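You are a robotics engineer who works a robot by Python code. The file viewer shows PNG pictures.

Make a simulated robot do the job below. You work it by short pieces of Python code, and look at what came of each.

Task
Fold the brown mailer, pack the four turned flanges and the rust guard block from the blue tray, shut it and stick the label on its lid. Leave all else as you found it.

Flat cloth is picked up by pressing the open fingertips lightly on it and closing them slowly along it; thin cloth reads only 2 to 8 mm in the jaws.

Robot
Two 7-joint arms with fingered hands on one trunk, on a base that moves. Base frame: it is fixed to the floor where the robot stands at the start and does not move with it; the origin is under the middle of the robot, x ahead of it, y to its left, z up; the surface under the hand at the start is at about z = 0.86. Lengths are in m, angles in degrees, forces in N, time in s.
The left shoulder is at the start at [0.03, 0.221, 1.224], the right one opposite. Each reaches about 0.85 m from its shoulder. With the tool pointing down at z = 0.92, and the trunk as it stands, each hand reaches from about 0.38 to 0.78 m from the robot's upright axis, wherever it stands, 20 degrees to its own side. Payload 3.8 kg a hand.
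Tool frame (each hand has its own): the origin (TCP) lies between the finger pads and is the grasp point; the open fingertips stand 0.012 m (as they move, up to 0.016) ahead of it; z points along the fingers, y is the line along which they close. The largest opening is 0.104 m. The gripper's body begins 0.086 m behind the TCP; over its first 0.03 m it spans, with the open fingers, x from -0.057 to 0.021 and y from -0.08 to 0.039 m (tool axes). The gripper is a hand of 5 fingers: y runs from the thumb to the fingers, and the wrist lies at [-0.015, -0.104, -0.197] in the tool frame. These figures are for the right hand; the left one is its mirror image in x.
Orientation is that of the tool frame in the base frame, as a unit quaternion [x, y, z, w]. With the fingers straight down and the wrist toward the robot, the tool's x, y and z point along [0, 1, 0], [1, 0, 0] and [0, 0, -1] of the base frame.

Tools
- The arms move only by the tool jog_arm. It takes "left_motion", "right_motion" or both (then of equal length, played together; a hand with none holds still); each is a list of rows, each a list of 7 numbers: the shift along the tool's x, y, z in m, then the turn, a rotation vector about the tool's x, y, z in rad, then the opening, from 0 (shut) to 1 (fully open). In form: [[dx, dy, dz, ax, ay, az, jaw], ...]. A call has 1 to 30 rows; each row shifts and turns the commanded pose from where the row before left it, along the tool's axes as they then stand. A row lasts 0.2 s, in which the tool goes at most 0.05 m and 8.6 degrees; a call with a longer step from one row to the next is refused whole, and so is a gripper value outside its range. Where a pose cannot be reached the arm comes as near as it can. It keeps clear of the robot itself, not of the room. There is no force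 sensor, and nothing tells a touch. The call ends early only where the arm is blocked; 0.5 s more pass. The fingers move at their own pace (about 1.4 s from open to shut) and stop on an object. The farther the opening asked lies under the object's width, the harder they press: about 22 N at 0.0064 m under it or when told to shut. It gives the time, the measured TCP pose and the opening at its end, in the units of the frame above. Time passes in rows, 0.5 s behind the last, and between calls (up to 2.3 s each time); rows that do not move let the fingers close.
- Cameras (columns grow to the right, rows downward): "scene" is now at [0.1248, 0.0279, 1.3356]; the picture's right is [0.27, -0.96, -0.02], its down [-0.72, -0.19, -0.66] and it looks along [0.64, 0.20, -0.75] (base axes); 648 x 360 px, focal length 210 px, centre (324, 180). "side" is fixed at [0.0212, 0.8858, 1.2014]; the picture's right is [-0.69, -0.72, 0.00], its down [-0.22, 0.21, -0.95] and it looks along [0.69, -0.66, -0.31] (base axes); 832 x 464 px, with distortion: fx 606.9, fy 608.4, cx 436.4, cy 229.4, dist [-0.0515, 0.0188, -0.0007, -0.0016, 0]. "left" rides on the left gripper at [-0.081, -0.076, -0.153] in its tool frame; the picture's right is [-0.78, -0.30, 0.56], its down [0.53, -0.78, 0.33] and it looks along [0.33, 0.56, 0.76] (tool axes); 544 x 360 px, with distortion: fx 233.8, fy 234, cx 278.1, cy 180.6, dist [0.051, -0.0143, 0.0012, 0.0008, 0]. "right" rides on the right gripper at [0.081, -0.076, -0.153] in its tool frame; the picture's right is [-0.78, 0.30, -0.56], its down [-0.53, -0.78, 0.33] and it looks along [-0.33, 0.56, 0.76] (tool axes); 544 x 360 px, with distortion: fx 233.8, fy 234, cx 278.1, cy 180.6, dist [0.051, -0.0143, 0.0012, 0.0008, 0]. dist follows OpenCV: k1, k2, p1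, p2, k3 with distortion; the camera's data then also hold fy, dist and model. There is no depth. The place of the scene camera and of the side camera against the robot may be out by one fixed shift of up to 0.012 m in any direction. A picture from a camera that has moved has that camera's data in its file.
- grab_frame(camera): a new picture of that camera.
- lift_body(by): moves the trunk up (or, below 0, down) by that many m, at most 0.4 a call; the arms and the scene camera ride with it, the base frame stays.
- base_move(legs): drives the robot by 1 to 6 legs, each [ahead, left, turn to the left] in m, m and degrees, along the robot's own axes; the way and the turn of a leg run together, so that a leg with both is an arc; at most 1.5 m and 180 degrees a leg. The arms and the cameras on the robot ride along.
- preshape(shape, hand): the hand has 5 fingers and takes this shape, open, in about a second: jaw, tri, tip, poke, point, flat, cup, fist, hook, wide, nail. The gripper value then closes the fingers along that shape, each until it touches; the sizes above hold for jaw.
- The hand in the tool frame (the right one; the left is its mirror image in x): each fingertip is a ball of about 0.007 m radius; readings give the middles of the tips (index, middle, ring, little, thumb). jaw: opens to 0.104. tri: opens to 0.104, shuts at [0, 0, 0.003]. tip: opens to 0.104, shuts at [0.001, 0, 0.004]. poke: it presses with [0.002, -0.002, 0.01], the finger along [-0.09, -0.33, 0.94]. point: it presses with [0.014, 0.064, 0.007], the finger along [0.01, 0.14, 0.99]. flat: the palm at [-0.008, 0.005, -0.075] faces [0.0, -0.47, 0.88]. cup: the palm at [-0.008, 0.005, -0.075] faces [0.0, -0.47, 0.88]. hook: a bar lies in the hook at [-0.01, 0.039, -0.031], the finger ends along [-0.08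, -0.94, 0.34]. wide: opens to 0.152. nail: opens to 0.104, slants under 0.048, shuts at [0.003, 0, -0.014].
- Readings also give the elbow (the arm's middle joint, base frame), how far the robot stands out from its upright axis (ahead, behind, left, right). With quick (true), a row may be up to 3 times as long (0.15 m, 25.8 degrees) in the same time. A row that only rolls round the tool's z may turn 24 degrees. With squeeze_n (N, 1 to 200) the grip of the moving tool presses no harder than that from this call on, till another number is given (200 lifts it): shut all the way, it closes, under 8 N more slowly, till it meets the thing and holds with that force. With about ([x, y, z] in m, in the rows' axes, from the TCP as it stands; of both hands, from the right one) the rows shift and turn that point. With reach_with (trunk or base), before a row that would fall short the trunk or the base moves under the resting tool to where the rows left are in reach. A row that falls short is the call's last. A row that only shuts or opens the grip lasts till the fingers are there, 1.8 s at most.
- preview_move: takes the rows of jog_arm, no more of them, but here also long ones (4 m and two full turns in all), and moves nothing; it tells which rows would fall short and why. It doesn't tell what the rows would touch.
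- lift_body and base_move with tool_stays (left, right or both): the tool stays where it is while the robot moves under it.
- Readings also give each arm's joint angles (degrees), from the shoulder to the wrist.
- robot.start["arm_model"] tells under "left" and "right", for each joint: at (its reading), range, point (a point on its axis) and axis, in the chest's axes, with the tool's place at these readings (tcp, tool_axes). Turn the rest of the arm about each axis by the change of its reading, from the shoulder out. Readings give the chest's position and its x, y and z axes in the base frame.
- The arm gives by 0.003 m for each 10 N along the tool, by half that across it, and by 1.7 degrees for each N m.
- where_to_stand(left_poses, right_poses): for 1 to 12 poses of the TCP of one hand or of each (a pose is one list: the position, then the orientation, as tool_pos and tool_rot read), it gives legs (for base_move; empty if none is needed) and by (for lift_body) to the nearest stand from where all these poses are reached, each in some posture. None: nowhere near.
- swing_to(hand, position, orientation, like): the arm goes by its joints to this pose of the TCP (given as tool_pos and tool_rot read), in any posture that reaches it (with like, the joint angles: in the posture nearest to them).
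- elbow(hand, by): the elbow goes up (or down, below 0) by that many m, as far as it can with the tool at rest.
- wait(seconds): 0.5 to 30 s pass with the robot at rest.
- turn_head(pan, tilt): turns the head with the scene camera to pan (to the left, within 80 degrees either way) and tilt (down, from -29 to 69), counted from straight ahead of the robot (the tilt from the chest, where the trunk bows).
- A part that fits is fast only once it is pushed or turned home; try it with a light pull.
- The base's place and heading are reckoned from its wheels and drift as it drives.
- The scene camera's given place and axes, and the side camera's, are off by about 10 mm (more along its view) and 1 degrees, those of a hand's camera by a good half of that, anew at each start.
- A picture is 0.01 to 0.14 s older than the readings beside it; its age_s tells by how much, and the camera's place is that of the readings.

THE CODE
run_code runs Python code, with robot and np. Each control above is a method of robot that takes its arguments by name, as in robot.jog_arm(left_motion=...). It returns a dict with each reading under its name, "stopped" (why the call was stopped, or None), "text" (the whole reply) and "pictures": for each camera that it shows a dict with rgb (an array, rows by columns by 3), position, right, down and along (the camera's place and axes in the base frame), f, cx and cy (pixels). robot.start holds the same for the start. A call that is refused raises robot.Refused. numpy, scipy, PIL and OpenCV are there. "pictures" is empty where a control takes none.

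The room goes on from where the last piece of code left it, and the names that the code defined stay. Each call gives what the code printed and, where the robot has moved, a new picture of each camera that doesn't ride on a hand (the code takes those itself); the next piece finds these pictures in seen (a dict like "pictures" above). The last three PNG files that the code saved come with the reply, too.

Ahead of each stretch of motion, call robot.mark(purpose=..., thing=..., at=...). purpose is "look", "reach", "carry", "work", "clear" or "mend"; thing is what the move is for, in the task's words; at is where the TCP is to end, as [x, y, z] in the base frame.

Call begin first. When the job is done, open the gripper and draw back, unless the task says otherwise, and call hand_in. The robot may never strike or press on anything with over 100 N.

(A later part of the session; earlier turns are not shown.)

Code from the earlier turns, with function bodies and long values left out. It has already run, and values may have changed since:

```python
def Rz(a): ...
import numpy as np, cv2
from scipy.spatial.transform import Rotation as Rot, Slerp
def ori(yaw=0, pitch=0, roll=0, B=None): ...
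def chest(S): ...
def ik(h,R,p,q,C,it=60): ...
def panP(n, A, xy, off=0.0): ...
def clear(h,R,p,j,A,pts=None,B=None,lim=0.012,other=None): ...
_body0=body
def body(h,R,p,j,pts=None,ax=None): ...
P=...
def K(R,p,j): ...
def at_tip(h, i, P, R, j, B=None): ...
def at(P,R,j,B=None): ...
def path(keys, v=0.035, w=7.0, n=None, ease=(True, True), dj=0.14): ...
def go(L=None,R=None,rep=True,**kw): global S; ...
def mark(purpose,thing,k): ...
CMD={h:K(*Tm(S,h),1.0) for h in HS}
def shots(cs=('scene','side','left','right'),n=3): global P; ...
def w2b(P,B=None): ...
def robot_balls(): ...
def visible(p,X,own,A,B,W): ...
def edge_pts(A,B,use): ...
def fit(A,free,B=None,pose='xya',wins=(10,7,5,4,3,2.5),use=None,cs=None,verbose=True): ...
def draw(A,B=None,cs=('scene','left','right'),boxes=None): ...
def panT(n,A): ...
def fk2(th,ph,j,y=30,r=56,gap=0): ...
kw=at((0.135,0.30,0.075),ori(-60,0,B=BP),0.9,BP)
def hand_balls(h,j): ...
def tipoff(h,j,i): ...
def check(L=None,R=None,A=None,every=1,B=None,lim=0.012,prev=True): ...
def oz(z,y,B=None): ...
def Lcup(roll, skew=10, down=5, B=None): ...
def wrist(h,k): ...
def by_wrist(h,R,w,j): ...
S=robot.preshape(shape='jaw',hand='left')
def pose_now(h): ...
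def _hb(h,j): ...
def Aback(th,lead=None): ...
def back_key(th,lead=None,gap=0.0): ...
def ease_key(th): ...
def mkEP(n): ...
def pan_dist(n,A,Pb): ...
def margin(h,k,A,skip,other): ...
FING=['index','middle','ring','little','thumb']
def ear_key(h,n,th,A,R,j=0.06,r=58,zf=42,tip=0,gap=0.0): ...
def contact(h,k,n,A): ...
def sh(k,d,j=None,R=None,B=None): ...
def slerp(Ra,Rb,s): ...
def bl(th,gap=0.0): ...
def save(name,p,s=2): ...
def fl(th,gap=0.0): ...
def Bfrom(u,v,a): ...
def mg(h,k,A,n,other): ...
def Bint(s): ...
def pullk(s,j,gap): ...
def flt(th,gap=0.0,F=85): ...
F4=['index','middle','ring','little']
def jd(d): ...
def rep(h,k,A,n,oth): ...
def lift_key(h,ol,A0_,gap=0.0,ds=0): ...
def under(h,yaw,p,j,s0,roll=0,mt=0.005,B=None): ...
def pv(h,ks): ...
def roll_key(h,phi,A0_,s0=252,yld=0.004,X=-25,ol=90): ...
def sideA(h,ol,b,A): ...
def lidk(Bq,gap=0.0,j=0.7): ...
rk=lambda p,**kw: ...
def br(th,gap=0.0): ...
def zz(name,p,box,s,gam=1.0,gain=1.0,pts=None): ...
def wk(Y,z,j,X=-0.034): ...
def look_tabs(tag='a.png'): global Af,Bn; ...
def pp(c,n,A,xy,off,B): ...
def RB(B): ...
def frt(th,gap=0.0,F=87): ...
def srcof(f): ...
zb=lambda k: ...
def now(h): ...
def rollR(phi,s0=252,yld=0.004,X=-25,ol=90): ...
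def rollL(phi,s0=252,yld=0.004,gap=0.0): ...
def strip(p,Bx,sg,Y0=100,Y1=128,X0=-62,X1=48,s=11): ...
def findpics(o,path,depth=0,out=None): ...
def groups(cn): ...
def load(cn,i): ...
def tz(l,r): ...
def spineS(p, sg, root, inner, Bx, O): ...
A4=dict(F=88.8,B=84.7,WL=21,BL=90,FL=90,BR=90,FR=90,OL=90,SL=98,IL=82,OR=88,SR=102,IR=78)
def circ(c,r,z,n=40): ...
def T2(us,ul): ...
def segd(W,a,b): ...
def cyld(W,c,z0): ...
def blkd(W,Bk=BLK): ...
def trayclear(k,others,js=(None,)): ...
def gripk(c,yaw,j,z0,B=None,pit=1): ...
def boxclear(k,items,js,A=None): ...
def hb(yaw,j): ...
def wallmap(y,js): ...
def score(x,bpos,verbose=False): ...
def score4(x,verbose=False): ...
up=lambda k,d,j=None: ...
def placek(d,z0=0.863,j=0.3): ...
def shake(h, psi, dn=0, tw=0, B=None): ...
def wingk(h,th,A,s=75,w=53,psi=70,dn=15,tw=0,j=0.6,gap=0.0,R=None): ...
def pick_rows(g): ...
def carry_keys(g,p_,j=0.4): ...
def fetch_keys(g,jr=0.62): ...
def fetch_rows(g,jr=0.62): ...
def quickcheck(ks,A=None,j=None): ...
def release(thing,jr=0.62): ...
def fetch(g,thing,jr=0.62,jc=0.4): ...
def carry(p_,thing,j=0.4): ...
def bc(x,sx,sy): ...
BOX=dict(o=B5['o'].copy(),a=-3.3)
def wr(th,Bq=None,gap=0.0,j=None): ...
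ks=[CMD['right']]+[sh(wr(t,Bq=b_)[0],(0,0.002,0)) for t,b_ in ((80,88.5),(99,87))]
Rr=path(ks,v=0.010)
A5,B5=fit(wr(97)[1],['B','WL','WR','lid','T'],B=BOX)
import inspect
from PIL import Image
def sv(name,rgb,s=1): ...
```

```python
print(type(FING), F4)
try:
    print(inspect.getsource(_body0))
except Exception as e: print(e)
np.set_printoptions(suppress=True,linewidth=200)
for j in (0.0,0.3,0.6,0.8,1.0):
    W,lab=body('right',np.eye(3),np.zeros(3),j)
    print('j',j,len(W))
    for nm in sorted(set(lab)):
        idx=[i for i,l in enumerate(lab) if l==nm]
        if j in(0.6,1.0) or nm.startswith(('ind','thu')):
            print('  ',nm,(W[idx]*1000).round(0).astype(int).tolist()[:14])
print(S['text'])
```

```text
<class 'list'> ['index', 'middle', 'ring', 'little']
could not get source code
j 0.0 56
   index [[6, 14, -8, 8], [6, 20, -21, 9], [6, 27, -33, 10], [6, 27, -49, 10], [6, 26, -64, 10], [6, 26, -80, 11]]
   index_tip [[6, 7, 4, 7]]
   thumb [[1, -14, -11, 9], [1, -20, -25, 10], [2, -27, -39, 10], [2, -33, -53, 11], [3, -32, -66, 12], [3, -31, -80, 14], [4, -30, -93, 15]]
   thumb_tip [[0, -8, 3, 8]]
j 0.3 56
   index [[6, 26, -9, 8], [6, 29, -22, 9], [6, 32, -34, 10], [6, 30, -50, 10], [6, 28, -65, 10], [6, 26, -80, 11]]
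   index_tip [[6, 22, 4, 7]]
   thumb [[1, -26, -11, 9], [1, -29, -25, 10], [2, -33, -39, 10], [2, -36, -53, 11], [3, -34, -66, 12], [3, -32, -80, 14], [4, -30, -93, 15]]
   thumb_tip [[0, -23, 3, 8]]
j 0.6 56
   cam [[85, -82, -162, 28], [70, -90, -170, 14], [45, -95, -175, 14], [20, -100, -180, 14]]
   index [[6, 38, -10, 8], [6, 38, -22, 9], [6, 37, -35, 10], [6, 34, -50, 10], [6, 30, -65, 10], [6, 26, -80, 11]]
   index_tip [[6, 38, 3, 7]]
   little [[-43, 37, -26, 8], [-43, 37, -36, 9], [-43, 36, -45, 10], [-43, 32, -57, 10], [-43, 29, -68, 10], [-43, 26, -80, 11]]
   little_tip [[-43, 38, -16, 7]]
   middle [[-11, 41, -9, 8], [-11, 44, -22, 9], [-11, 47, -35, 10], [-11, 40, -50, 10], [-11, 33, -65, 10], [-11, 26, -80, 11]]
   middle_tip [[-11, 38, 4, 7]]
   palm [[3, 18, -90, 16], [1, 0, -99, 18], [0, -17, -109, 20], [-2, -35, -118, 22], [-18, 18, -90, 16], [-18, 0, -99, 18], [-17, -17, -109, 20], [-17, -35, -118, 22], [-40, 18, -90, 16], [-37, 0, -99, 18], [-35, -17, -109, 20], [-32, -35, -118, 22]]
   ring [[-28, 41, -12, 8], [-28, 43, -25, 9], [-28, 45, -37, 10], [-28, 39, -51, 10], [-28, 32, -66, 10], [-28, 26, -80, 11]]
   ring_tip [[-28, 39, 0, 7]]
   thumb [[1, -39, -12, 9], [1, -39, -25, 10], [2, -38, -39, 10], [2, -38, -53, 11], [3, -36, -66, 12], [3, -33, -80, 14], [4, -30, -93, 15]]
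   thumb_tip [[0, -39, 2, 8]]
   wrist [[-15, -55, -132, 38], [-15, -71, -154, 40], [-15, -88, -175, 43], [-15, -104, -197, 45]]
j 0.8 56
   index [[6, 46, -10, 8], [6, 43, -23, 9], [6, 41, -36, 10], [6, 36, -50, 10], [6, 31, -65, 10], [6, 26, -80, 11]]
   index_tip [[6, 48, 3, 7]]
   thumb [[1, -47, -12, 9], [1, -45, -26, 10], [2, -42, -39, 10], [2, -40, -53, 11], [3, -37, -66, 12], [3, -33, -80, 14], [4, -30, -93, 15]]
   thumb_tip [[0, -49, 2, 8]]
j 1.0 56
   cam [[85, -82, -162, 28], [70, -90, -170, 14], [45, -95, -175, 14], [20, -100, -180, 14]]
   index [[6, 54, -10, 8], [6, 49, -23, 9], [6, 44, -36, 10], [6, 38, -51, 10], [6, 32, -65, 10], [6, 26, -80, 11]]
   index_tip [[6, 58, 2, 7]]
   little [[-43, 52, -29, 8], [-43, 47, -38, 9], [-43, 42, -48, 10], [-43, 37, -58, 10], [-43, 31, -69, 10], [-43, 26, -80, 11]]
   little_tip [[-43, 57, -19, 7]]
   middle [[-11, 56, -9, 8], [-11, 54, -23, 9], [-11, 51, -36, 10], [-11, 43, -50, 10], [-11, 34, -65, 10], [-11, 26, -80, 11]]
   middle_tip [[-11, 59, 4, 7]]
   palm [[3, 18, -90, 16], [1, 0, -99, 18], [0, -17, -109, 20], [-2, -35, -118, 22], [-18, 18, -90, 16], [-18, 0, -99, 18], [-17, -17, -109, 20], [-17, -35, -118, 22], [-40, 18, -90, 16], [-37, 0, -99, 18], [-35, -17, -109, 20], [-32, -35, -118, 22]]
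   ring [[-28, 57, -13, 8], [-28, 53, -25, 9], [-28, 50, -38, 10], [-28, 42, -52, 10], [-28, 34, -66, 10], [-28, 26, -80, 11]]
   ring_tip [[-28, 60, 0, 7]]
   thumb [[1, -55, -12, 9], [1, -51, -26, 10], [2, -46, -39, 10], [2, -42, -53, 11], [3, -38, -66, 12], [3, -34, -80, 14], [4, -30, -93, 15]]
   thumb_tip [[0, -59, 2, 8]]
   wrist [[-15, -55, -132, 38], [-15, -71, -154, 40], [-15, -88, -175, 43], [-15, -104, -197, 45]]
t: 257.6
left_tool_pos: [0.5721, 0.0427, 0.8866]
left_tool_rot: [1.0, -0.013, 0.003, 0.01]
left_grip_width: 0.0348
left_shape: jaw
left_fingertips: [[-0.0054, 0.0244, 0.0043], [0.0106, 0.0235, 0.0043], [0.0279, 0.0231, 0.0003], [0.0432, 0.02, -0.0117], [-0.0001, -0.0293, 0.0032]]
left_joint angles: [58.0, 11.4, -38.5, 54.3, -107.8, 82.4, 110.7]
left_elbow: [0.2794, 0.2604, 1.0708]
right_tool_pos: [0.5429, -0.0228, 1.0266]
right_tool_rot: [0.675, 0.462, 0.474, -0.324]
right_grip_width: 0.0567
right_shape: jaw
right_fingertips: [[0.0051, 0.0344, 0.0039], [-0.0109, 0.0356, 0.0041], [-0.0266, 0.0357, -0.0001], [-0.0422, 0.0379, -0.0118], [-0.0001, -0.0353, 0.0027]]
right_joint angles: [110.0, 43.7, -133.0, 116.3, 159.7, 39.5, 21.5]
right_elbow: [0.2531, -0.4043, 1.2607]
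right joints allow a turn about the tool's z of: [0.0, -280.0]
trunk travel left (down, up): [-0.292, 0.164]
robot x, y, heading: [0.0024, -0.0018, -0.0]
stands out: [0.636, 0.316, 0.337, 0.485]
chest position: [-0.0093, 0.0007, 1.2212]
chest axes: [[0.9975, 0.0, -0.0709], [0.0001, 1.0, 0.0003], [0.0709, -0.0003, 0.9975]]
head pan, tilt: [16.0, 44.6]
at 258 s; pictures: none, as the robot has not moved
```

```python
def wk(h,th,A,s,d,R,j,gap=0.0,r=0.006):
    n='WR' if h=='right' else 'WL'; sg=-1 if h=='right' else 1; A=dict(A); A[n]=th
    return at_tip(h,0,panP(n,A,(154.5+s,sg*(111.5+d)),-(0.0022+r+gap)),R,j),A
def tk(phi,tau,pitch,j,Bq=91,a=54,Y=50,yaw=-4):
    A=dict(A5); A['B']=Bq; A['lid']=phi+90-Bq; A['T']=tau
    Pp=panP('T',A,(310+a,Y),-0.0011); R=ori(yaw,pitch); k=at(Pp,R,j)
    return K(k[0],k[1]-k[0][:,2]*0.0035,j),A
A5=dict(A4); A5['WR']=58; A5['lid']=0; A5['T']=0
print((panP('T',A5,(378,50))*1000).round(0), (w2b(CMD['left'][1])*1000).round(1), CMD['left'][2], (w2b(CMD['right'][1])*1000).round(1))
k0=CMD['left']
kt,_=tk(-5.4,0,35,0.45,Bq=84.6)
print((w2b(kt[1])*1000).round(0))
KL=[K(k0[0],k0[1],0.52),
    sh(k0,(-0.004,0.002,0.045),0.52),
    at(np.array([0.000,-0.020,0.130]),ori(-78,3),0.5),
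    at(np.array([0.005,0.020,0.240]),ori(-35,22),0.45),
    at(np.array([0.055,0.045,0.305]),ori(-8,35),0.45)]
pl=path([KL[0]]+KL[1:],v=0.04,w=8)
print(len(pl))
check(pl,None,A5,every=2)
for dn in (20,28,35):
  for psi in (72,80):
    k,A=wk('right',58,A5,115,48,shake('right',psi,dn),0.45,gap=0.006)
    print(dn,psi,(w2b(k[1])*1000).round(0),pv('right',path([CMD['right'],k])))
```

```text
[108.  50. 296.] [ 21.  -33.3  16.5] 0.28 [  -1.8 -101.5  161.2]
[105.  50. 285.]
15
0 l [ 20. -33.  33.] j0.52 [  58.   12.  -39.   56. -107.   83.  112.]  
2 l [  6. -26. 102.] j0.51 [  59.   18.  -38.   70. -105.   87.  125.]  OTHER/middle 30
4 l [ -0. -13. 155.] j0.49 [  57.   24.  -34.   83. -106.   84.  142.]  
6 l [  1.  -0. 191.] j0.47 [  53.   29.  -29.   95. -110.   79.  157.]  
8 l [  3.  13. 221.] j0.45 [  47.   30.  -23.  105. -120.   74.  172.]  
10 l [  9.  25. 253.] j0.45 [  39.    9.   -7.  113. -145.   85.  171.]  
12 l [ 33.  37. 285.] j0.45 [  39.   -2.   -3.  114. -164.   83.  172.]  
14 l [ 55.  45. 305.] j0.45 [  40.   -1.   -2.  112. -164.   76.  172.] ERR 12 7 
left hand would fall short: row 14, 15 (row 14: joint 5, 7 at its end (1 is at the shoulder); short by 0.02 m and 7.0 degrees; another posture of the arm reaches the last pose; with reach_with the robot looks for a place from which the rows are in reach)
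20 72 [  34. -145.  187.] every row is in reach
20 80 [  34. -149.  187.] every row is in reach
28 72 [  34. -145.  187.] every row is in reach
28 80 [  34. -149.  187.] every row is in reach
35 72 [  34. -146.  188.] right hand would fall short: row 3, 4 (row 3: joint 3, 5 at its end (1 is at the shoulder); short by 0.02 m and 6.0 degrees; another posture of the ar
35 80 [  34. -150.  188.] every row is in reach
at 258 s; pictures: scene, side
```

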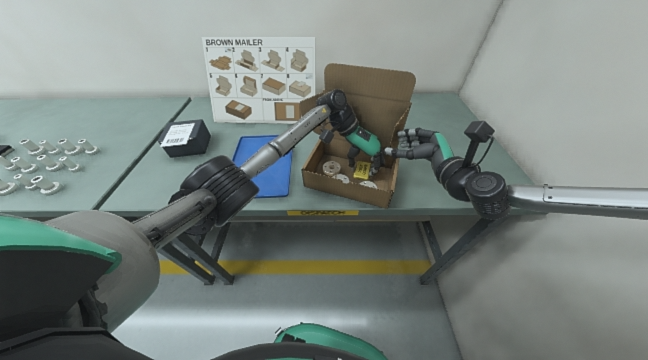

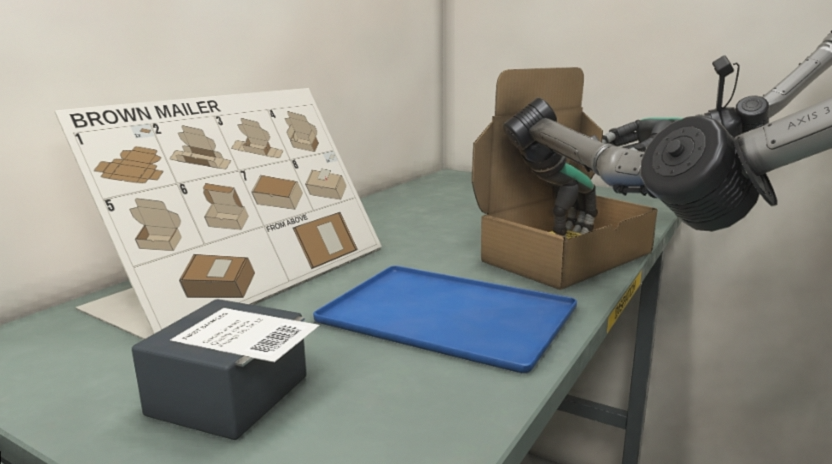

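```python
am=robot.start['arm_model']
for h in ('left','right'):
    m=am[h]
    print(h,type(m), list(m.keys()) if isinstance(m,dict) else len(m))
    js=m['joints'] if isinstance(m,dict) and 'joints' in m else m
    try: print([j['range'] for j in js])
    except Exception as e: print(m)
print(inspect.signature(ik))
C=chest(S)
def sols(h,k,n=60,seed=0):
    rs=np.random.RandomState(seed); js=am[h]['joints']; lo=np.array([j['range'][0] for j in js]); hi=np.array([j['range'][1] for j in js]); out=[]
    for i in range(n):
        q=lo+(hi-lo)*(0.1+0.8*rs.rand(7)); q,e,er,pts=ik(h,k[0],k[1],q,C,60)
        if e<0.002 and er<1: out.append((q,pts))
    return out
def show(h,k,n=60):
    o=sols(h,k,n); o.sort(key=lambda x:(np.sign(x[0][5]),x[1][3][2]))
    last=None
    for q,pts in o:
        if last is None or np.abs(q-last).max()>18: print('   ',q.round(0),'elbow',pts[3].round(2)); last=q
kt,_=tk(-5.4,0,35,0.45,Bq=84.6); print('tuck start'); show('left',kt)
kt2,_=tk(8,87,75,0.0); print('tuck end'); show('left',kt2)
kw,_=wk('left',21,A5,115,52,shake('left',80,28),0.45); print('wing start',(w2b(kw[1])*1000).round(0)); show('left',kw)
A=dict(A5); A['B']=91; A['lid']=55
kw2,_=wk('left',93,A,115,40,shake('left',80,28),0.45); print('wing end',(w2b(kw2[1])*1000).round(0)); show('left',kw2)
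```

```text
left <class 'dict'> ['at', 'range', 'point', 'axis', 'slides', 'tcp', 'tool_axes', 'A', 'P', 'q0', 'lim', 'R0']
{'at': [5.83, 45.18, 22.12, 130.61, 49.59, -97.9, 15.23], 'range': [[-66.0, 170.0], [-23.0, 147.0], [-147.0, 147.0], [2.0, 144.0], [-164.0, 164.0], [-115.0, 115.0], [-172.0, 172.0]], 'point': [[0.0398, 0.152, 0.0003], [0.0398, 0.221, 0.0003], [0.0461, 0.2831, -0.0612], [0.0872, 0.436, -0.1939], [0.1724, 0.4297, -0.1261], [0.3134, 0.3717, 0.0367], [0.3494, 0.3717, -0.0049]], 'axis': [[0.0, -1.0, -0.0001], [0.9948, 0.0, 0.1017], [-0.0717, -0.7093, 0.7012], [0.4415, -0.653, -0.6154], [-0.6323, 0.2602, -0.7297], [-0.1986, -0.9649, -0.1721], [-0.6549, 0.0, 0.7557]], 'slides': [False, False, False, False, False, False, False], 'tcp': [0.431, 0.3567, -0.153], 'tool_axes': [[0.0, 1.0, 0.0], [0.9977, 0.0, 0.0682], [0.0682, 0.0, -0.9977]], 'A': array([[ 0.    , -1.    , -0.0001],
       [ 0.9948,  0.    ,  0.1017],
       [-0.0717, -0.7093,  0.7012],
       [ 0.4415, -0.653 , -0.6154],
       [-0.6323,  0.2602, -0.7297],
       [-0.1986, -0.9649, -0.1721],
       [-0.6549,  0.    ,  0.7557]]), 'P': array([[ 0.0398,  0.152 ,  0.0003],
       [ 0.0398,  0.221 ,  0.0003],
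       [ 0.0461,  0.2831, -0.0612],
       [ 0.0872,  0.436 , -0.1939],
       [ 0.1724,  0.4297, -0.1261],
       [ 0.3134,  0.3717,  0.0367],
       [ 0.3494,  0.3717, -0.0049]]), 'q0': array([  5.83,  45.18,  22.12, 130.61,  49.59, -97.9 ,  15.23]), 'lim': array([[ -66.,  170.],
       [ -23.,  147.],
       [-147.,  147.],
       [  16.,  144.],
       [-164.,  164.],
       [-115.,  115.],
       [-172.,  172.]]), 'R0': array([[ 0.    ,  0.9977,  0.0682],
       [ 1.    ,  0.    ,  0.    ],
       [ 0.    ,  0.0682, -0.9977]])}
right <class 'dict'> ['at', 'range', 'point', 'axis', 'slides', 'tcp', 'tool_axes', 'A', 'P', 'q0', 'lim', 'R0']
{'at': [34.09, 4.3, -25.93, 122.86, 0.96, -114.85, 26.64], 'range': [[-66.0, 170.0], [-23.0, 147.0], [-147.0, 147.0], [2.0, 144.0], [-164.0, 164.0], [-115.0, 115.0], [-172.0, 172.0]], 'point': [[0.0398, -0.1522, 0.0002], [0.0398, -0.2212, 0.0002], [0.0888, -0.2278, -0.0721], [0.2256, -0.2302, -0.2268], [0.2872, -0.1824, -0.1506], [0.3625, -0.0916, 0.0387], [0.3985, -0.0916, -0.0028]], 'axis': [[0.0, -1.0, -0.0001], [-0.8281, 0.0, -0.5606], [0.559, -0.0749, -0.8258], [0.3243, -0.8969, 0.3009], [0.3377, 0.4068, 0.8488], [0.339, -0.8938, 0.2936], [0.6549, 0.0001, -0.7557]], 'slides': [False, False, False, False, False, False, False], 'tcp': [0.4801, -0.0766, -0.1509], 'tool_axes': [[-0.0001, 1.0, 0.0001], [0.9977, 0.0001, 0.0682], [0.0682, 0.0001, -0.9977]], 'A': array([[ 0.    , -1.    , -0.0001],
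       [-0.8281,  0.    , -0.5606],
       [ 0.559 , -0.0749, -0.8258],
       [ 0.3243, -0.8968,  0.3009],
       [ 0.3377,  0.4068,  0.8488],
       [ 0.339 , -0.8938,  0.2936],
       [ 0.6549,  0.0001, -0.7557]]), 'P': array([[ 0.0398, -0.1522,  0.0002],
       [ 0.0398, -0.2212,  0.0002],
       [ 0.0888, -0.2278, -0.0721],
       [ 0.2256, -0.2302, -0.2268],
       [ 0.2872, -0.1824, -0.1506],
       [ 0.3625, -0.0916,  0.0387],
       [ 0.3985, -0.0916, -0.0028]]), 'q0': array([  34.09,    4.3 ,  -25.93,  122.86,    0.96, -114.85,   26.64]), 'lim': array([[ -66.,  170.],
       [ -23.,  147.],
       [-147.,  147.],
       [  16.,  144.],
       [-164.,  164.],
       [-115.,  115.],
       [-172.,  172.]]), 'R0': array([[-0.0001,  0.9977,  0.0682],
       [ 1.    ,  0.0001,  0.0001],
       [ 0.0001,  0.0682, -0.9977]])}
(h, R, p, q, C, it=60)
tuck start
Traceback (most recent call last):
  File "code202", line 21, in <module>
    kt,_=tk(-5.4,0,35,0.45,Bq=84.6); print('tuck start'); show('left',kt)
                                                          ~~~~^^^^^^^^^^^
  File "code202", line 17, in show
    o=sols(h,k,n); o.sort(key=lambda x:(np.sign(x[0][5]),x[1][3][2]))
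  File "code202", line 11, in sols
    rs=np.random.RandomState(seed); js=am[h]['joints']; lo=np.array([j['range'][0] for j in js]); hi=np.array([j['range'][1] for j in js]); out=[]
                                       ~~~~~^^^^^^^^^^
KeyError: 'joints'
at 258 s; pictures: none, as the robot has not moved
```

```python
def sols(h,k,n=60,seed=0):
    rs=np.random.RandomState(seed); lim=np.array(am[h]['range']); lo,hi=lim[:,0],lim[:,1]; out=[]
    for i in range(n):
        q=lo+(hi-lo)*(0.1+0.8*rs.rand(7)); q,e,er,pts=ik(h,k[0],k[1],q,C,60)
        if e<0.002 and er<1: out.append((q,pts))
    return out
def show(h,k,n=60):
    o=sols(h,k,n); o.sort(key=lambda x:(np.sign(x[0][5]),np.sign(x[0][6]),x[1][3][2]))
    seen_=[]
    for q,pts in o:
        if all(np.abs(q-l).max()>22 for l in seen_): print('   ',q.round(0),'elbow',pts[3].round(2)); seen_.append(q)
kt,_=tk(-5.4,0,35,0.45,Bq=84.6); print('tuck start'); show('left',kt)
kt2,_=tk(8,87,75,0.0); print('tuck end'); show('left',kt2)
kw,_=wk('left',21,A5,115,52,shake('left',80,28),0.45); print('wing start',(w2b(kw[1])*1000).round(0)); show('left',kw)
A=dict(A5); A['B']=91; A['lid']=55
kw2,_=wk('left',93,A,115,40,shake('left',80,28),0.45); print('wing end',(w2b(kw2[1])*1000).round(0)); show('left',kw2)
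```

```text
tuck start
    [ 43.  -5.  -5. 101.  -1. -69.  -0.] elbow [0.24 0.19 1.01]
    [ 51.  20. -26. 101.  12. -67.  25.] elbow [0.25 0.31 1.05]
    [ 78.  44. -65. 101.  25. -57.  57.] elbow [0.25 0.4  1.17]
    [-53. 140.  54. 101.  31. -41.  95.] elbow [0.24 0.39 1.33]
    [  68.   39.  -52.  101. -158.   60. -132.] elbow [0.26 0.39 1.13]
    [  92.   47.  -83.  101. -152.   53. -113.] elbow [0.25 0.41 1.22]
    [ 117.   44. -113.  101. -149.   45.  -95.] elbow [0.25 0.41 1.3 ]
    [ -54.  139.   56.  101. -149.   42.  -86.] elbow [0.24 0.39 1.33]
tuck end
    [ -1.  -1.  -8. 120.   1.  -3.  -3.] elbow [0.03 0.21 0.93]
    [ -1.  -3.  -7. 120.  29.  -4. -32.] elbow [0.03 0.2  0.93]
    [ -2.  -6.  -6. 120.  52.  -5. -57.] elbow [0.03 0.19 0.93]
    [ -1.   0.  -9. 120. -21.  -3.  20.] elbow [0.03 0.22 0.93]
    [ -0.   3. -10. 120. -47.  -5.  47.] elbow [0.04 0.23 0.93]
    [  2.  15. -16. 120. -72. -15.  81.] elbow [0.05 0.29 0.93]
    [ 15.  39. -35. 120. -71. -38.  98.] elbow [0.1  0.39 0.99]
    [ 40.  54. -64. 120. -64. -57. 109.] elbow [0.15 0.44 1.07]
    [  87.   54. -115.  120.  -52.  -77.  123.] elbow [0.22 0.44 1.18]
    [-66. 143.  33. 120. -37. -94. 139.] elbow [0.27 0.39 1.28]
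    [   2.   13.  -15.  120.  109.   13. -102.] elbow [0.05 0.28 0.93]
    [ 15.  39. -35. 120. 109.  38. -82.] elbow [0.1  0.39 0.99]
    [ 45.  55. -69. 120. 117.  59. -70.] elbow [0.16 0.45 1.08]
    [-66. 143.  33. 120. 143.  94. -41.] elbow [0.27 0.39 1.28]
    [  -2.   -6.   -6.  120. -126.    6.  120.] elbow [0.03 0.19 0.93]
wing start [ 56. 163. 185.]
    [ 54. -12.  49.  82.  25. -98.  -1.] elbow [0.26 0.18 1.05]
    [105. -17. 120.  82. -40. -91. -45.] elbow [0.32 0.16 1.26]
    [ 119.   56. -143.   82. -153.  -26.  -37.] elbow [0.2  0.46 1.27]
    [ -55.  129.   27.   82. -139.  -29.  -46.] elbow [0.21 0.44 1.29]
    [ 38.  13.  18.  82.  59. -80.  18.] elbow [0.21 0.3  1.  ]
    [ 37.  44. -16.  82.  92. -53.  26.] elbow [0.17 0.42 1.05]
    [ 54.  61. -49.  83. 119. -36.  20.] elbow [0.17 0.46 1.13]
    [  36.   19.   11.   82. -114.   75. -159.] elbow [0.2  0.32 1.  ]
    [  39.   49.  -23.   82.  -82.   48. -154.] elbow [0.17 0.43 1.07]
    [  56.   62.  -53.   83.  -59.   35. -162.] elbow [0.17 0.47 1.13]
    [  60.  -16.   59.   82. -164.  100.  172.] elbow [0.28 0.17 1.07]
    [ 104.   63. -119.   83.   -4.   24.  164.] elbow [0.19 0.47 1.23]
    [101. -19. 114.  82. 145.  94. 138.] elbow [0.32 0.15 1.24]
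    [-55. 129.  27.  82.  42.  29. 134.] elbow [0.21 0.44 1.29]
    [116.  -8. 137.  82. 125.  82. 127.] elbow [0.31 0.2  1.31]
wing end [-70. 118. 101.]
    [ 33.  79. -53. 110. 143. -12.  -3.] elbow [0.08 0.5  1.16]
    [  98.   79. -124.  110. -152.  -11.  -60.] elbow [0.11 0.5  1.21]
    [ -59.  107.   28.  110. -122.  -16.  -85.] elbow [0.13 0.5  1.24]
    [112. -18. 141. 110. -45. -95. -74.] elbow [0.31 0.15 1.28]
    [  8.   3.  23. 110.  60. -80.  15.] elbow [0.08 0.25 0.93]
    [  1.  27.  10. 110.  76. -58.  24.] elbow [0.04 0.36 0.96]
    [   5.   12.   18.  110. -114.   72. -161.] elbow [0.06 0.29 0.94]
    [  -1.   42.    2.  110.  -95.   45. -153.] elbow [0.04 0.42 1.  ]
    [   7.   69.  -21.  110.  -69.   20. -160.] elbow [0.06 0.49 1.11]
    [ 54.  81. -77. 110. -16.  10. 159.] elbow [0.09 0.51 1.18]
    [  76.   81. -101.  110.    5.   10.  140.] elbow [0.1  0.51 1.19]
    [  97.   79. -123.  110.   27.   11.  120.] elbow [0.11 0.5  1.21]
    [-56. 110.  24. 110.  63.  18.  92.] elbow [0.14 0.49 1.25]
    [113. -16. 142. 110. 134.  94. 105.] elbow [0.31 0.16 1.29]
at 258 s; pictures: none, as the robot has not moved
```

```python
def trk(h,ks,q0=None):
    q=np.array(S[h+'_joint angles'],float) if q0 is None else np.array(q0,float); worst=0
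    for k in ks:
        q,e,er,pts=ik(h,k[0],k[1],q,C,20); worst=max(worst,e*1000+er)
    return q,worst
k0=CMD['left']
for psi,dn,tw in ((80,28,-30),(80,28,-45),(80,45,-45),(80,28,-60),(90,30,-40),(70,28,-45)):
    R=shake('left',psi,dn,tw)
    kw,_=wk('left',21,A5,115,52,R,0.45)
    A=dict(A5); A['B']=91
    kw1,_=wk('left',93,A,115,42,R,0.45); A['lid']=55
    kw2,_=wk('left',93,A,115,40,R,0.45)
    base=[k0,sh(k0,(-0.004,0.002,0.045)),at(np.array([0.0,0.0,0.14]),ori(-80,3),0.5),sh(kw,(-0.03,0.05,0.03)),kw]
    o=[]
    for ks in (base,base+[kw1],base+[kw1,kw2]):
        o.append(trk('left',path(ks)))
    print(psi,dn,tw,[(q.round(0).tolist(),round(w,1)) for q,w in o]); print('    ',pv('left',(base+[kw1,kw2])[1:]))
def RY(a): return Rz(BOX['a'])@Rot.from_euler('y',-a,degrees=True).as_matrix()@Rz(BOX['a']).T
def tks(phi,tau,j,dn=25,Bq=91,a=50,Y=-85,lag=0):
    A=dict(A5); A['B']=Bq; A['lid']=phi+90-Bq; A['T']=tau
    R=RY(phi+tau-lag)@shake('right',90,dn); k=at(panP('T',A,(310+a,Y),-0.0011),R,j)
    return K(k[0],k[1]-k[0][:,2]*0.0035,j),A
for dn in (10,25,40,55):
    ks=[CMD['right'],sh(tks(-5.4,0,0.4,dn,84.6)[0],(0,-0.05,0.0)),tks(-5.4,0,0.4,dn,84.6)[0],tks(12,8,0,dn)[0],tks(12,45,0,dn)[0],tks(8,85,0,dn)[0]]
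    print(dn,[(lambda r:(r[0].round(0).tolist(),round(r[1],1)))(trk('right',path(ks[:n]))) for n in (3,6)]); print('    ',pv('right',ks[1:]))
```

```text
80 28 -30 [([45.0, 47.0, -31.0, 66.0, -46.0, 51.0, 148.0], np.float64(0.0)), ([34.0, 57.0, -33.0, 88.0, -39.0, 37.0, 149.0], np.float64(0.0)), ([12.0, 61.0, -26.0, 95.0, -23.0, 35.0, 127.0], np.float64(0.0))]
     every row is in reach
80 28 -45 [([48.0, 35.0, -19.0, 50.0, -52.0, 68.0, 130.0], np.float64(0.0)), ([31.0, 42.0, -17.0, 77.0, -49.0, 55.0, 136.0], np.float64(0.0)), ([12.0, 45.0, -12.0, 85.0, -41.0, 53.0, 123.0], np.float64(0.0))]
     every row is in reach
80 45 -45 [([51.0, 41.0, -24.0, 59.0, -66.0, 65.0, 139.0], np.float64(0.0)), ([38.0, 50.0, -24.0, 84.0, -64.0, 54.0, 148.0], np.float64(0.0)), ([15.0, 58.0, -19.0, 94.0, -51.0, 44.0, 133.0], np.float64(0.0))]
     every row is in reach
80 28 -60 [([65.0, 27.0, -19.0, 18.0, -54.0, 87.0, 106.0], np.float64(0.0)), ([38.0, 35.0, -14.0, 64.0, -49.0, 70.0, 119.0], np.float64(0.0)), ([19.0, 38.0, -10.0, 73.0, -44.0, 69.0, 109.0], np.float64(0.0))]
     every row is in reach
90 30 -40 [([62.0, 32.0, -25.0, 31.0, -55.0, 81.0, 129.0], np.float64(0.0)), ([41.0, 42.0, -23.0, 67.0, -49.0, 65.0, 139.0], np.float64(0.0)), ([21.0, 47.0, -20.0, 78.0, -41.0, 62.0, 127.0], np.float64(0.0))]
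     every row is in reach
70 28 -45 [([36.0, 40.0, -17.0, 68.0, -52.0, 50.0, 136.0], np.float64(0.0)), ([23.0, 47.0, -16.0, 89.0, -49.0, 38.0, 139.0], np.float64(0.0)), ([2.0, 46.0, -8.0, 95.0, -39.0, 39.0, 121.0], np.float64(0.0))]
     every row is in reach
10 [([80.0, 40.0, -77.0, 80.0, 119.0, -17.0, 47.0], np.float64(0.0)), ([33.0, -3.0, 1.0, 67.0, 124.0, -77.0, -96.0], np.float64(0.0))]
     every row is in reach
25 [([102.0, 39.0, -101.0, 79.0, 122.0, -20.0, 52.0], np.float64(0.0)), ([76.0, 39.0, -104.0, 82.0, 65.0, 67.0, 12.0], np.float64(0.0))]
     every row is in reach
40 [([114.0, 32.0, -112.0, 76.0, 119.0, -29.0, 56.0], np.float64(0.0)), ([60.0, 42.0, -86.0, 93.0, -112.0, -56.0, 171.0], np.float64(0.0))]
     every row is in reach
55 [([116.0, 26.0, -111.0, 70.0, 109.0, -42.0, 58.0], np.float64(6.9)), ([63.0, 40.0, -93.0, 99.0, -92.0, -65.0, 145.0], np.float64(5.3))]
     right hand would fall short: row 1 (row 1: joint 3, 5 at its end (1 is at the shoulder); short by 0.11 m and 27.0 degrees; another posture of the arm
at 258 s; pictures: scene, side
```

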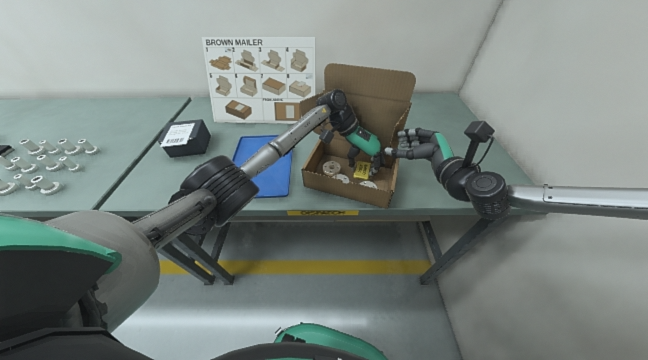

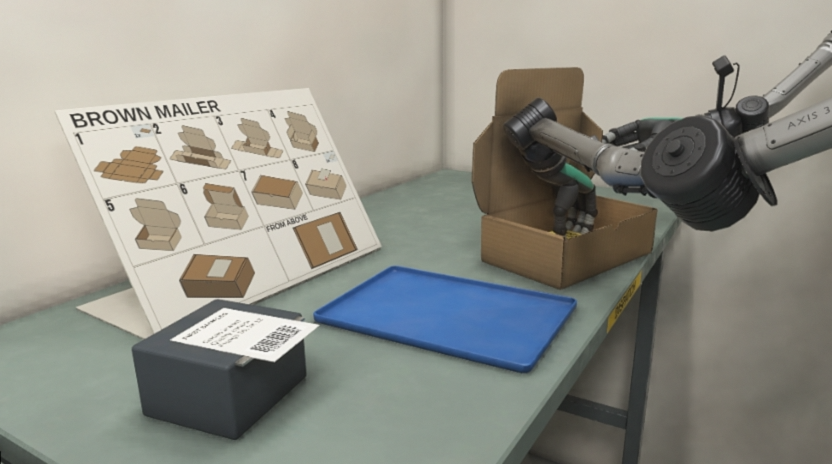

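```python
def tkl(phi,tau,lead,j,dn=35,Bq=85,a=52,Y=86,back=0.0):
    A=dict(A5); A['B']=Bq; A['lid']=phi+90-Bq; A['T']=tau
    R=RY(phi+tau+lead)@shake('left',90,dn); k=at(panP('T',A,(310+a,Y),-0.0011),R,j)
    return K(k[0],k[1]-k[0][:,2]*(0.0035+back),j),A
k0=CMD['left']
for dn,lead in ((35,25),(45,25),(45,30),(30,20)):
    kb,_=tkl(-5.4,0,lead,0.5,dn,84.6,back=0.045); kp,_=tkl(-5.4,0,lead,0.5,dn,84.6)
    KL=[K(k0[0],k0[1],0.52),sh(k0,(-0.004,0.002,0.05),0.52),at(np.array([0.005,-0.005,0.150]),slerp(k0[0],kb[0],0.2),0.5),
        at(np.array([0.030,0.070,0.265]),slerp(k0[0],kb[0],0.7),0.5),kb,kp]
    F=[tkl(3,2,lead,0,dn),tkl(9,10,lead-3,0,dn),tkl(10,30,lead-8,0,dn),tkl(9,60,10,0,dn),tkl(7,87,2,0,dn)]
    print(dn,lead,[(lambda r:(r[0].round(0).tolist(),round(r[1],1)))(trk('left',path(ks))) for ks in (KL,KL+[f[0] for f in F])],pv('left',KL[1:]+[f[0] for f in F]))
```

```text
35 25 [([99.0, 53.0, -100.0, 76.0, -18.0, 24.0, 161.0], np.float64(0.0)), ([35.0, 40.0, -36.0, 73.0, 10.0, 65.0, 49.0], np.float64(0.0))] every row is in reach
45 25 [([58.0, -11.0, 30.0, 81.0, -152.0, 87.0, 172.0], np.float64(0.0)), ([23.0, -4.0, 22.0, 82.0, -60.0, 72.0, 79.0], np.float64(0.0))] every row is in reach
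45 30 [([54.0, -9.0, 26.0, 84.0, -146.0, 83.0, 171.0], np.float64(0.0)), ([23.0, -4.0, 22.0, 82.0, -60.0, 72.0, 79.0], np.float64(0.0))] every row is in reach
30 20 [([100.0, 52.0, -102.0, 72.0, -12.0, 29.0, 162.0], np.float64(0.0)), ([45.0, 44.0, -51.0, 67.0, 19.0, 71.0, 48.0], np.float64(0.0))] every row is in reach
at 258 s; pictures: scene, side
```

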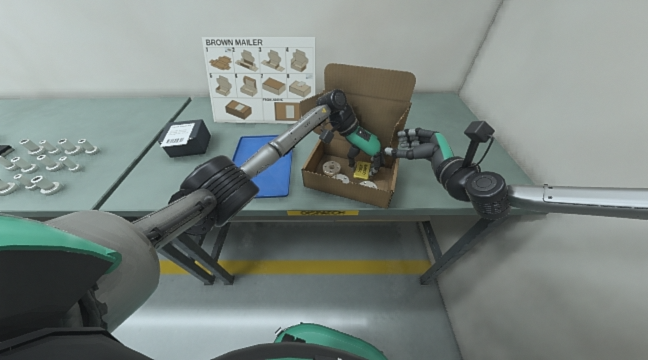

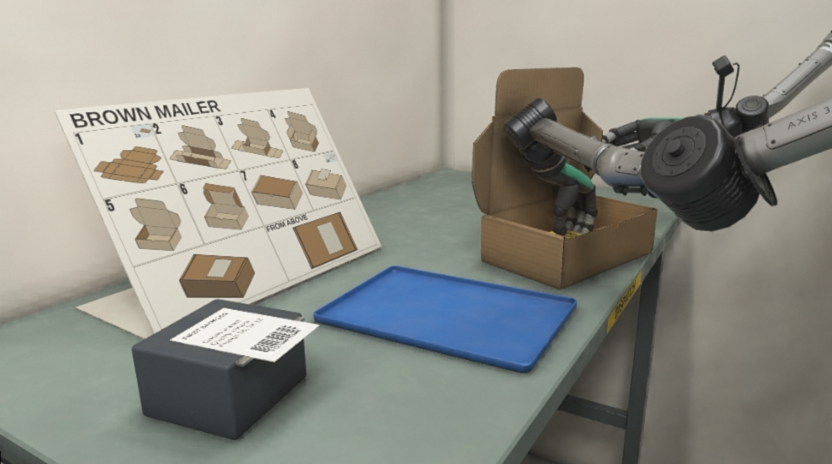

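```python
dn,lead=38,32
kb,_=tkl(-3,0,lead,0.5,dn,84.6,back=0.048); kp,_=tkl(-3,0,lead,0.5,dn,84.6)
KL=[K(k0[0],k0[1],0.52),sh(k0,(-0.004,0.002,0.05),0.52),at(np.array([0.005,-0.005,0.150]),slerp(k0[0],kb[0],0.2),0.5),
    at(np.array([0.025,0.075,0.262]),slerp(k0[0],kb[0],0.7),0.5),kb]
kr,_=wk('right',58,A5,115,48,shake('right',78,28),0.45,gap=0.006)
kr1,_=wk('right',70,A5,98,52,shake('right',74,23),0.52,gap=0.0)
pl=path(KL,v=0.04,w=8); pr=path([CMD['right'],kr1,kr],v=0.012,w=4)
print(len(pl),len(pr))
check(pl,None,A5,every=1,lim=0.02)
print('pinch',clear('left',*kp,A5,None,None,0.015))
for f in [tkl(3,2,lead-2,0,dn),tkl(9,10,lead-5,0,dn),tkl(10,30,lead-12,0,dn),tkl(9,60,10,0,dn),tkl(7,87,2,0,dn)]:
    print((w2b(f[0][1])*1000).round(0),clear('left',*f[0],f[1],None,None,0.015))
print([ (w2b(k[1])*1000).round(0) for k in pr])
```

```text
16 7
0 l [ 20. -33.  32.] j0.52 [  58.   12.  -39.   56. -107.   83.  112.]  B/little_tip 12, lid/little 13, WL/wrist6 13
1 l [ 17. -32.  61.] j0.52 [  60.   14.  -39.   60. -106.   86.  115.]  B/little_tip 18, lid/wrist6 17, T/wrist6 17, WL/wrist6 17, OTHER/middle 37
2 l [ 13. -26.  95.] j0.52 [  60.   16.  -37.   65. -103.   87.  121.]  OTHER/middle 31
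3 l [  7. -15. 128.] j0.50 [  58.   20.  -33.   71. -100.   87.  128.]  OTHER/middle 40
4 l [  5.  -3. 155.] j0.50 [ 56.  23. -30.  76. -97.  85. 135.]  
5 l [  5.   9. 176.] j0.50 [ 55.  25. -26.  78. -95.  84. 140.]  
6 l [  7.  21. 195.] j0.50 [ 53.  27. -23.  81. -93.  81. 145.]  
7 l [ 10.  33. 213.] j0.50 [ 52.  29. -20.  83. -91.  79. 149.]  
8 l [ 13.  45. 228.] j0.50 [ 50.  31. -18.  84. -90.  76. 154.]  
9 l [ 18.  58. 243.] j0.50 [ 48.  32. -15.  86. -90.  73. 159.]  
10 l [ 23.  71. 257.] j0.50 [ 46.  33. -13.  87. -89.  70. 164.]  
11 l [ 30.  83. 271.] j0.50 [ 45.  34. -11.  88. -90.  67. 168.]  T/little_tip 17
12 l [ 42.  96. 283.] j0.50 [  44.   23.    2.   88. -102.   73.  172.]  T/ring_tip 13
13 l [ 59. 109. 295.] j0.50 [  47.    8.   16.   87. -118.   82.  172.]  T/middle_tip 11
14 l [ 75. 121. 304.] j0.50 [  51.    1.   24.   85. -127.   84.  172.]  
15 l [ 83. 127. 308.] j0.50 [  53.   -1.   27.   84. -131.   84.  172.]  
every row is in reach
pinch T/index_tip 10
[ 73.  89. 283.] T/index_tip -3
[ 44.  89. 278.] T/thumb_tip -3
[ 25.  89. 268.] T/thumb_tip -3
[ 11.  89. 247.] T/thumb_tip -2
[ 13.  89. 225.] T/thumb_tip -2
[array([   0., -107.,  162.]), array([   5., -116.,  164.]), array([  11., -126.,  168.]), array([  17., -134.,  172.]), array([  24., -141.,  178.]), array([  30., -146.,  184.]), array([  34., -148.,  187.])]
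at 258 s; pictures: scene, side
```

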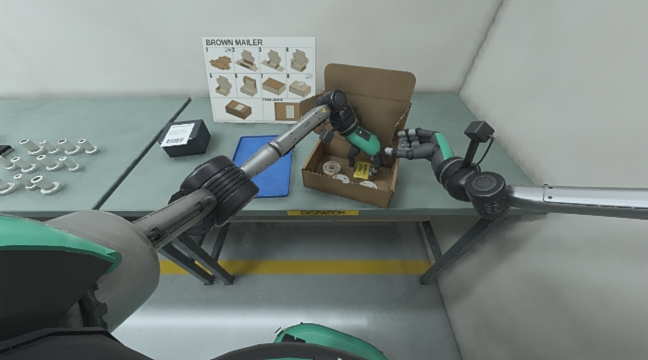

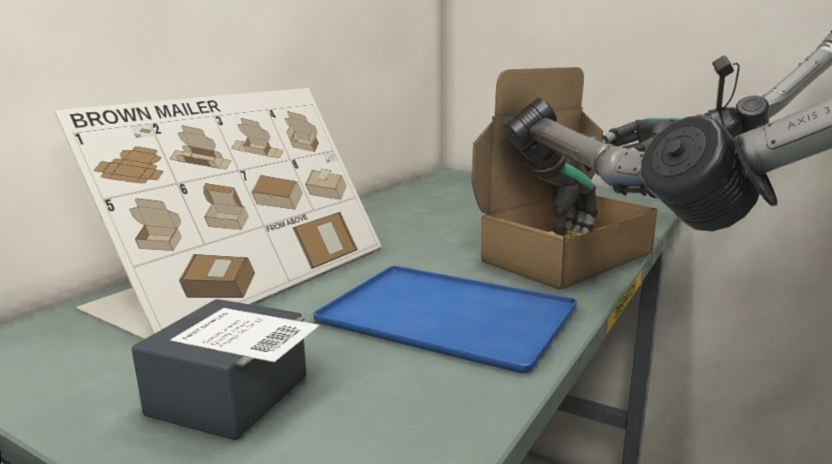

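```python
mark('clear','right wing of the mailer',kr)
go(None,pr,rep=False)
release('rust guard block',0.52)
k0=CMD['left']
kf=sh(kb,(-0.062,-0.004,-0.006))
KL=[k0,sh(k0,(-0.005,0.002,0.05),0.52),at(np.array([-0.002,-0.002,0.150]),slerp(k0[0],kb[0],0.25),0.5),
    at(np.array([0.002,0.075,0.255]),slerp(k0[0],kb[0],0.7),0.5),kf]
pl=path(KL,v=0.04,w=8)
Av=dict(A5); Av['B']=91
check(pl,None,Av,every=2,lim=0.015,prev=False)
```

```text
open 0.0565 261.7
0 l [ 20. -33.  32.] j0.52 [  58.   12.  -39.   56. -107.   83.  112.]  B/little 5, lid/wrist6 -9, T/wrist -2, WL/wrist6 -8
2 l [ 12. -28.  86.] j0.52 [  60.   16.  -38.   64. -104.   87.  120.]  lid/palm 6, T/wrist6 -4, WL/wrist6 10
4 l [  0. -10. 134.] j0.50 [ 55.  23. -31.  76. -98.  85. 133.]  lid/palm 12, T/palm 13
6 l [ -2.  11. 174.] j0.50 [ 51.  27. -25.  82. -94.  81. 143.]  lid/little 13, T/little 14
8 l [ -2.  36. 209.] j0.50 [ 47.  31. -19.  87. -91.  76. 152.]  lid/little 14, T/little 12
10 l [  0.  62. 240.] j0.50 [ 43.  34. -13.  92. -89.  71. 162.]  T/little 12
12 l [  4.  86. 267.] j0.50 [ 39.  37.  -8.  96. -89.  65. 172.]  T/little_tip 13
14 l [ 13. 108. 290.] j0.50 [ 57.  67. -46.  99. -55.  31. 172.]  
16 l [ 21. 123. 302.] j0.50 [ 71.  73. -64. 101. -44.  21. 171.]
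at 262 s; pictures: scene, side
```

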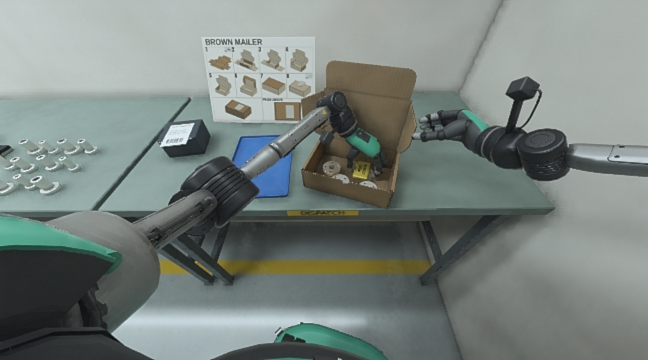

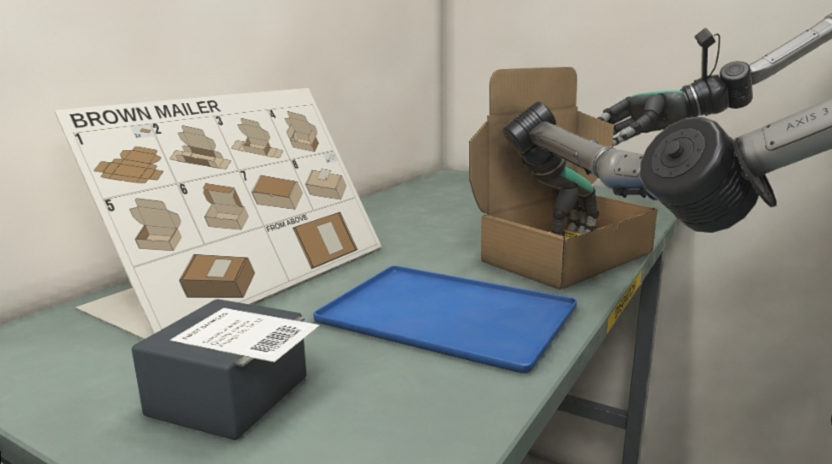

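```python
shots()
Af,Bf=fit(dict(A5),['B','lid','T','WR','WL'],B=BOX)
print({k:round(float(v),1) for k,v in Af.items()},Bf)
draw(Af,Bf)
```

```text
fit table [119.2 146.1   2.2] a -3.6 p 0.0 r 0.0 B=85.1(0.3) lid=5.0(0.5) T=-0.8(0.9) WR=50.3(0.5) WL=24.1(0.5) n [470, 378, 169, 197] med 0.55
{'F': 89.0, 'B': 85.1, 'WL': 24.1, 'BL': 90.0, 'FL': 90.0, 'BR': 90.0, 'FR': 90.0, 'OL': 90.0, 'SL': 98.0, 'IL': 82.0, 'OR': 87.5, 'SR': 102.0, 'IR': 78.0, 'WR': 50.3, 'lid': 5.0, 'T': -0.8} {'o': array([0.552, 0.079, 0.863]), 'a': np.float64(-3.6313967059207974)}
at 262 s; pictures: a.png, b.png, c.png
```

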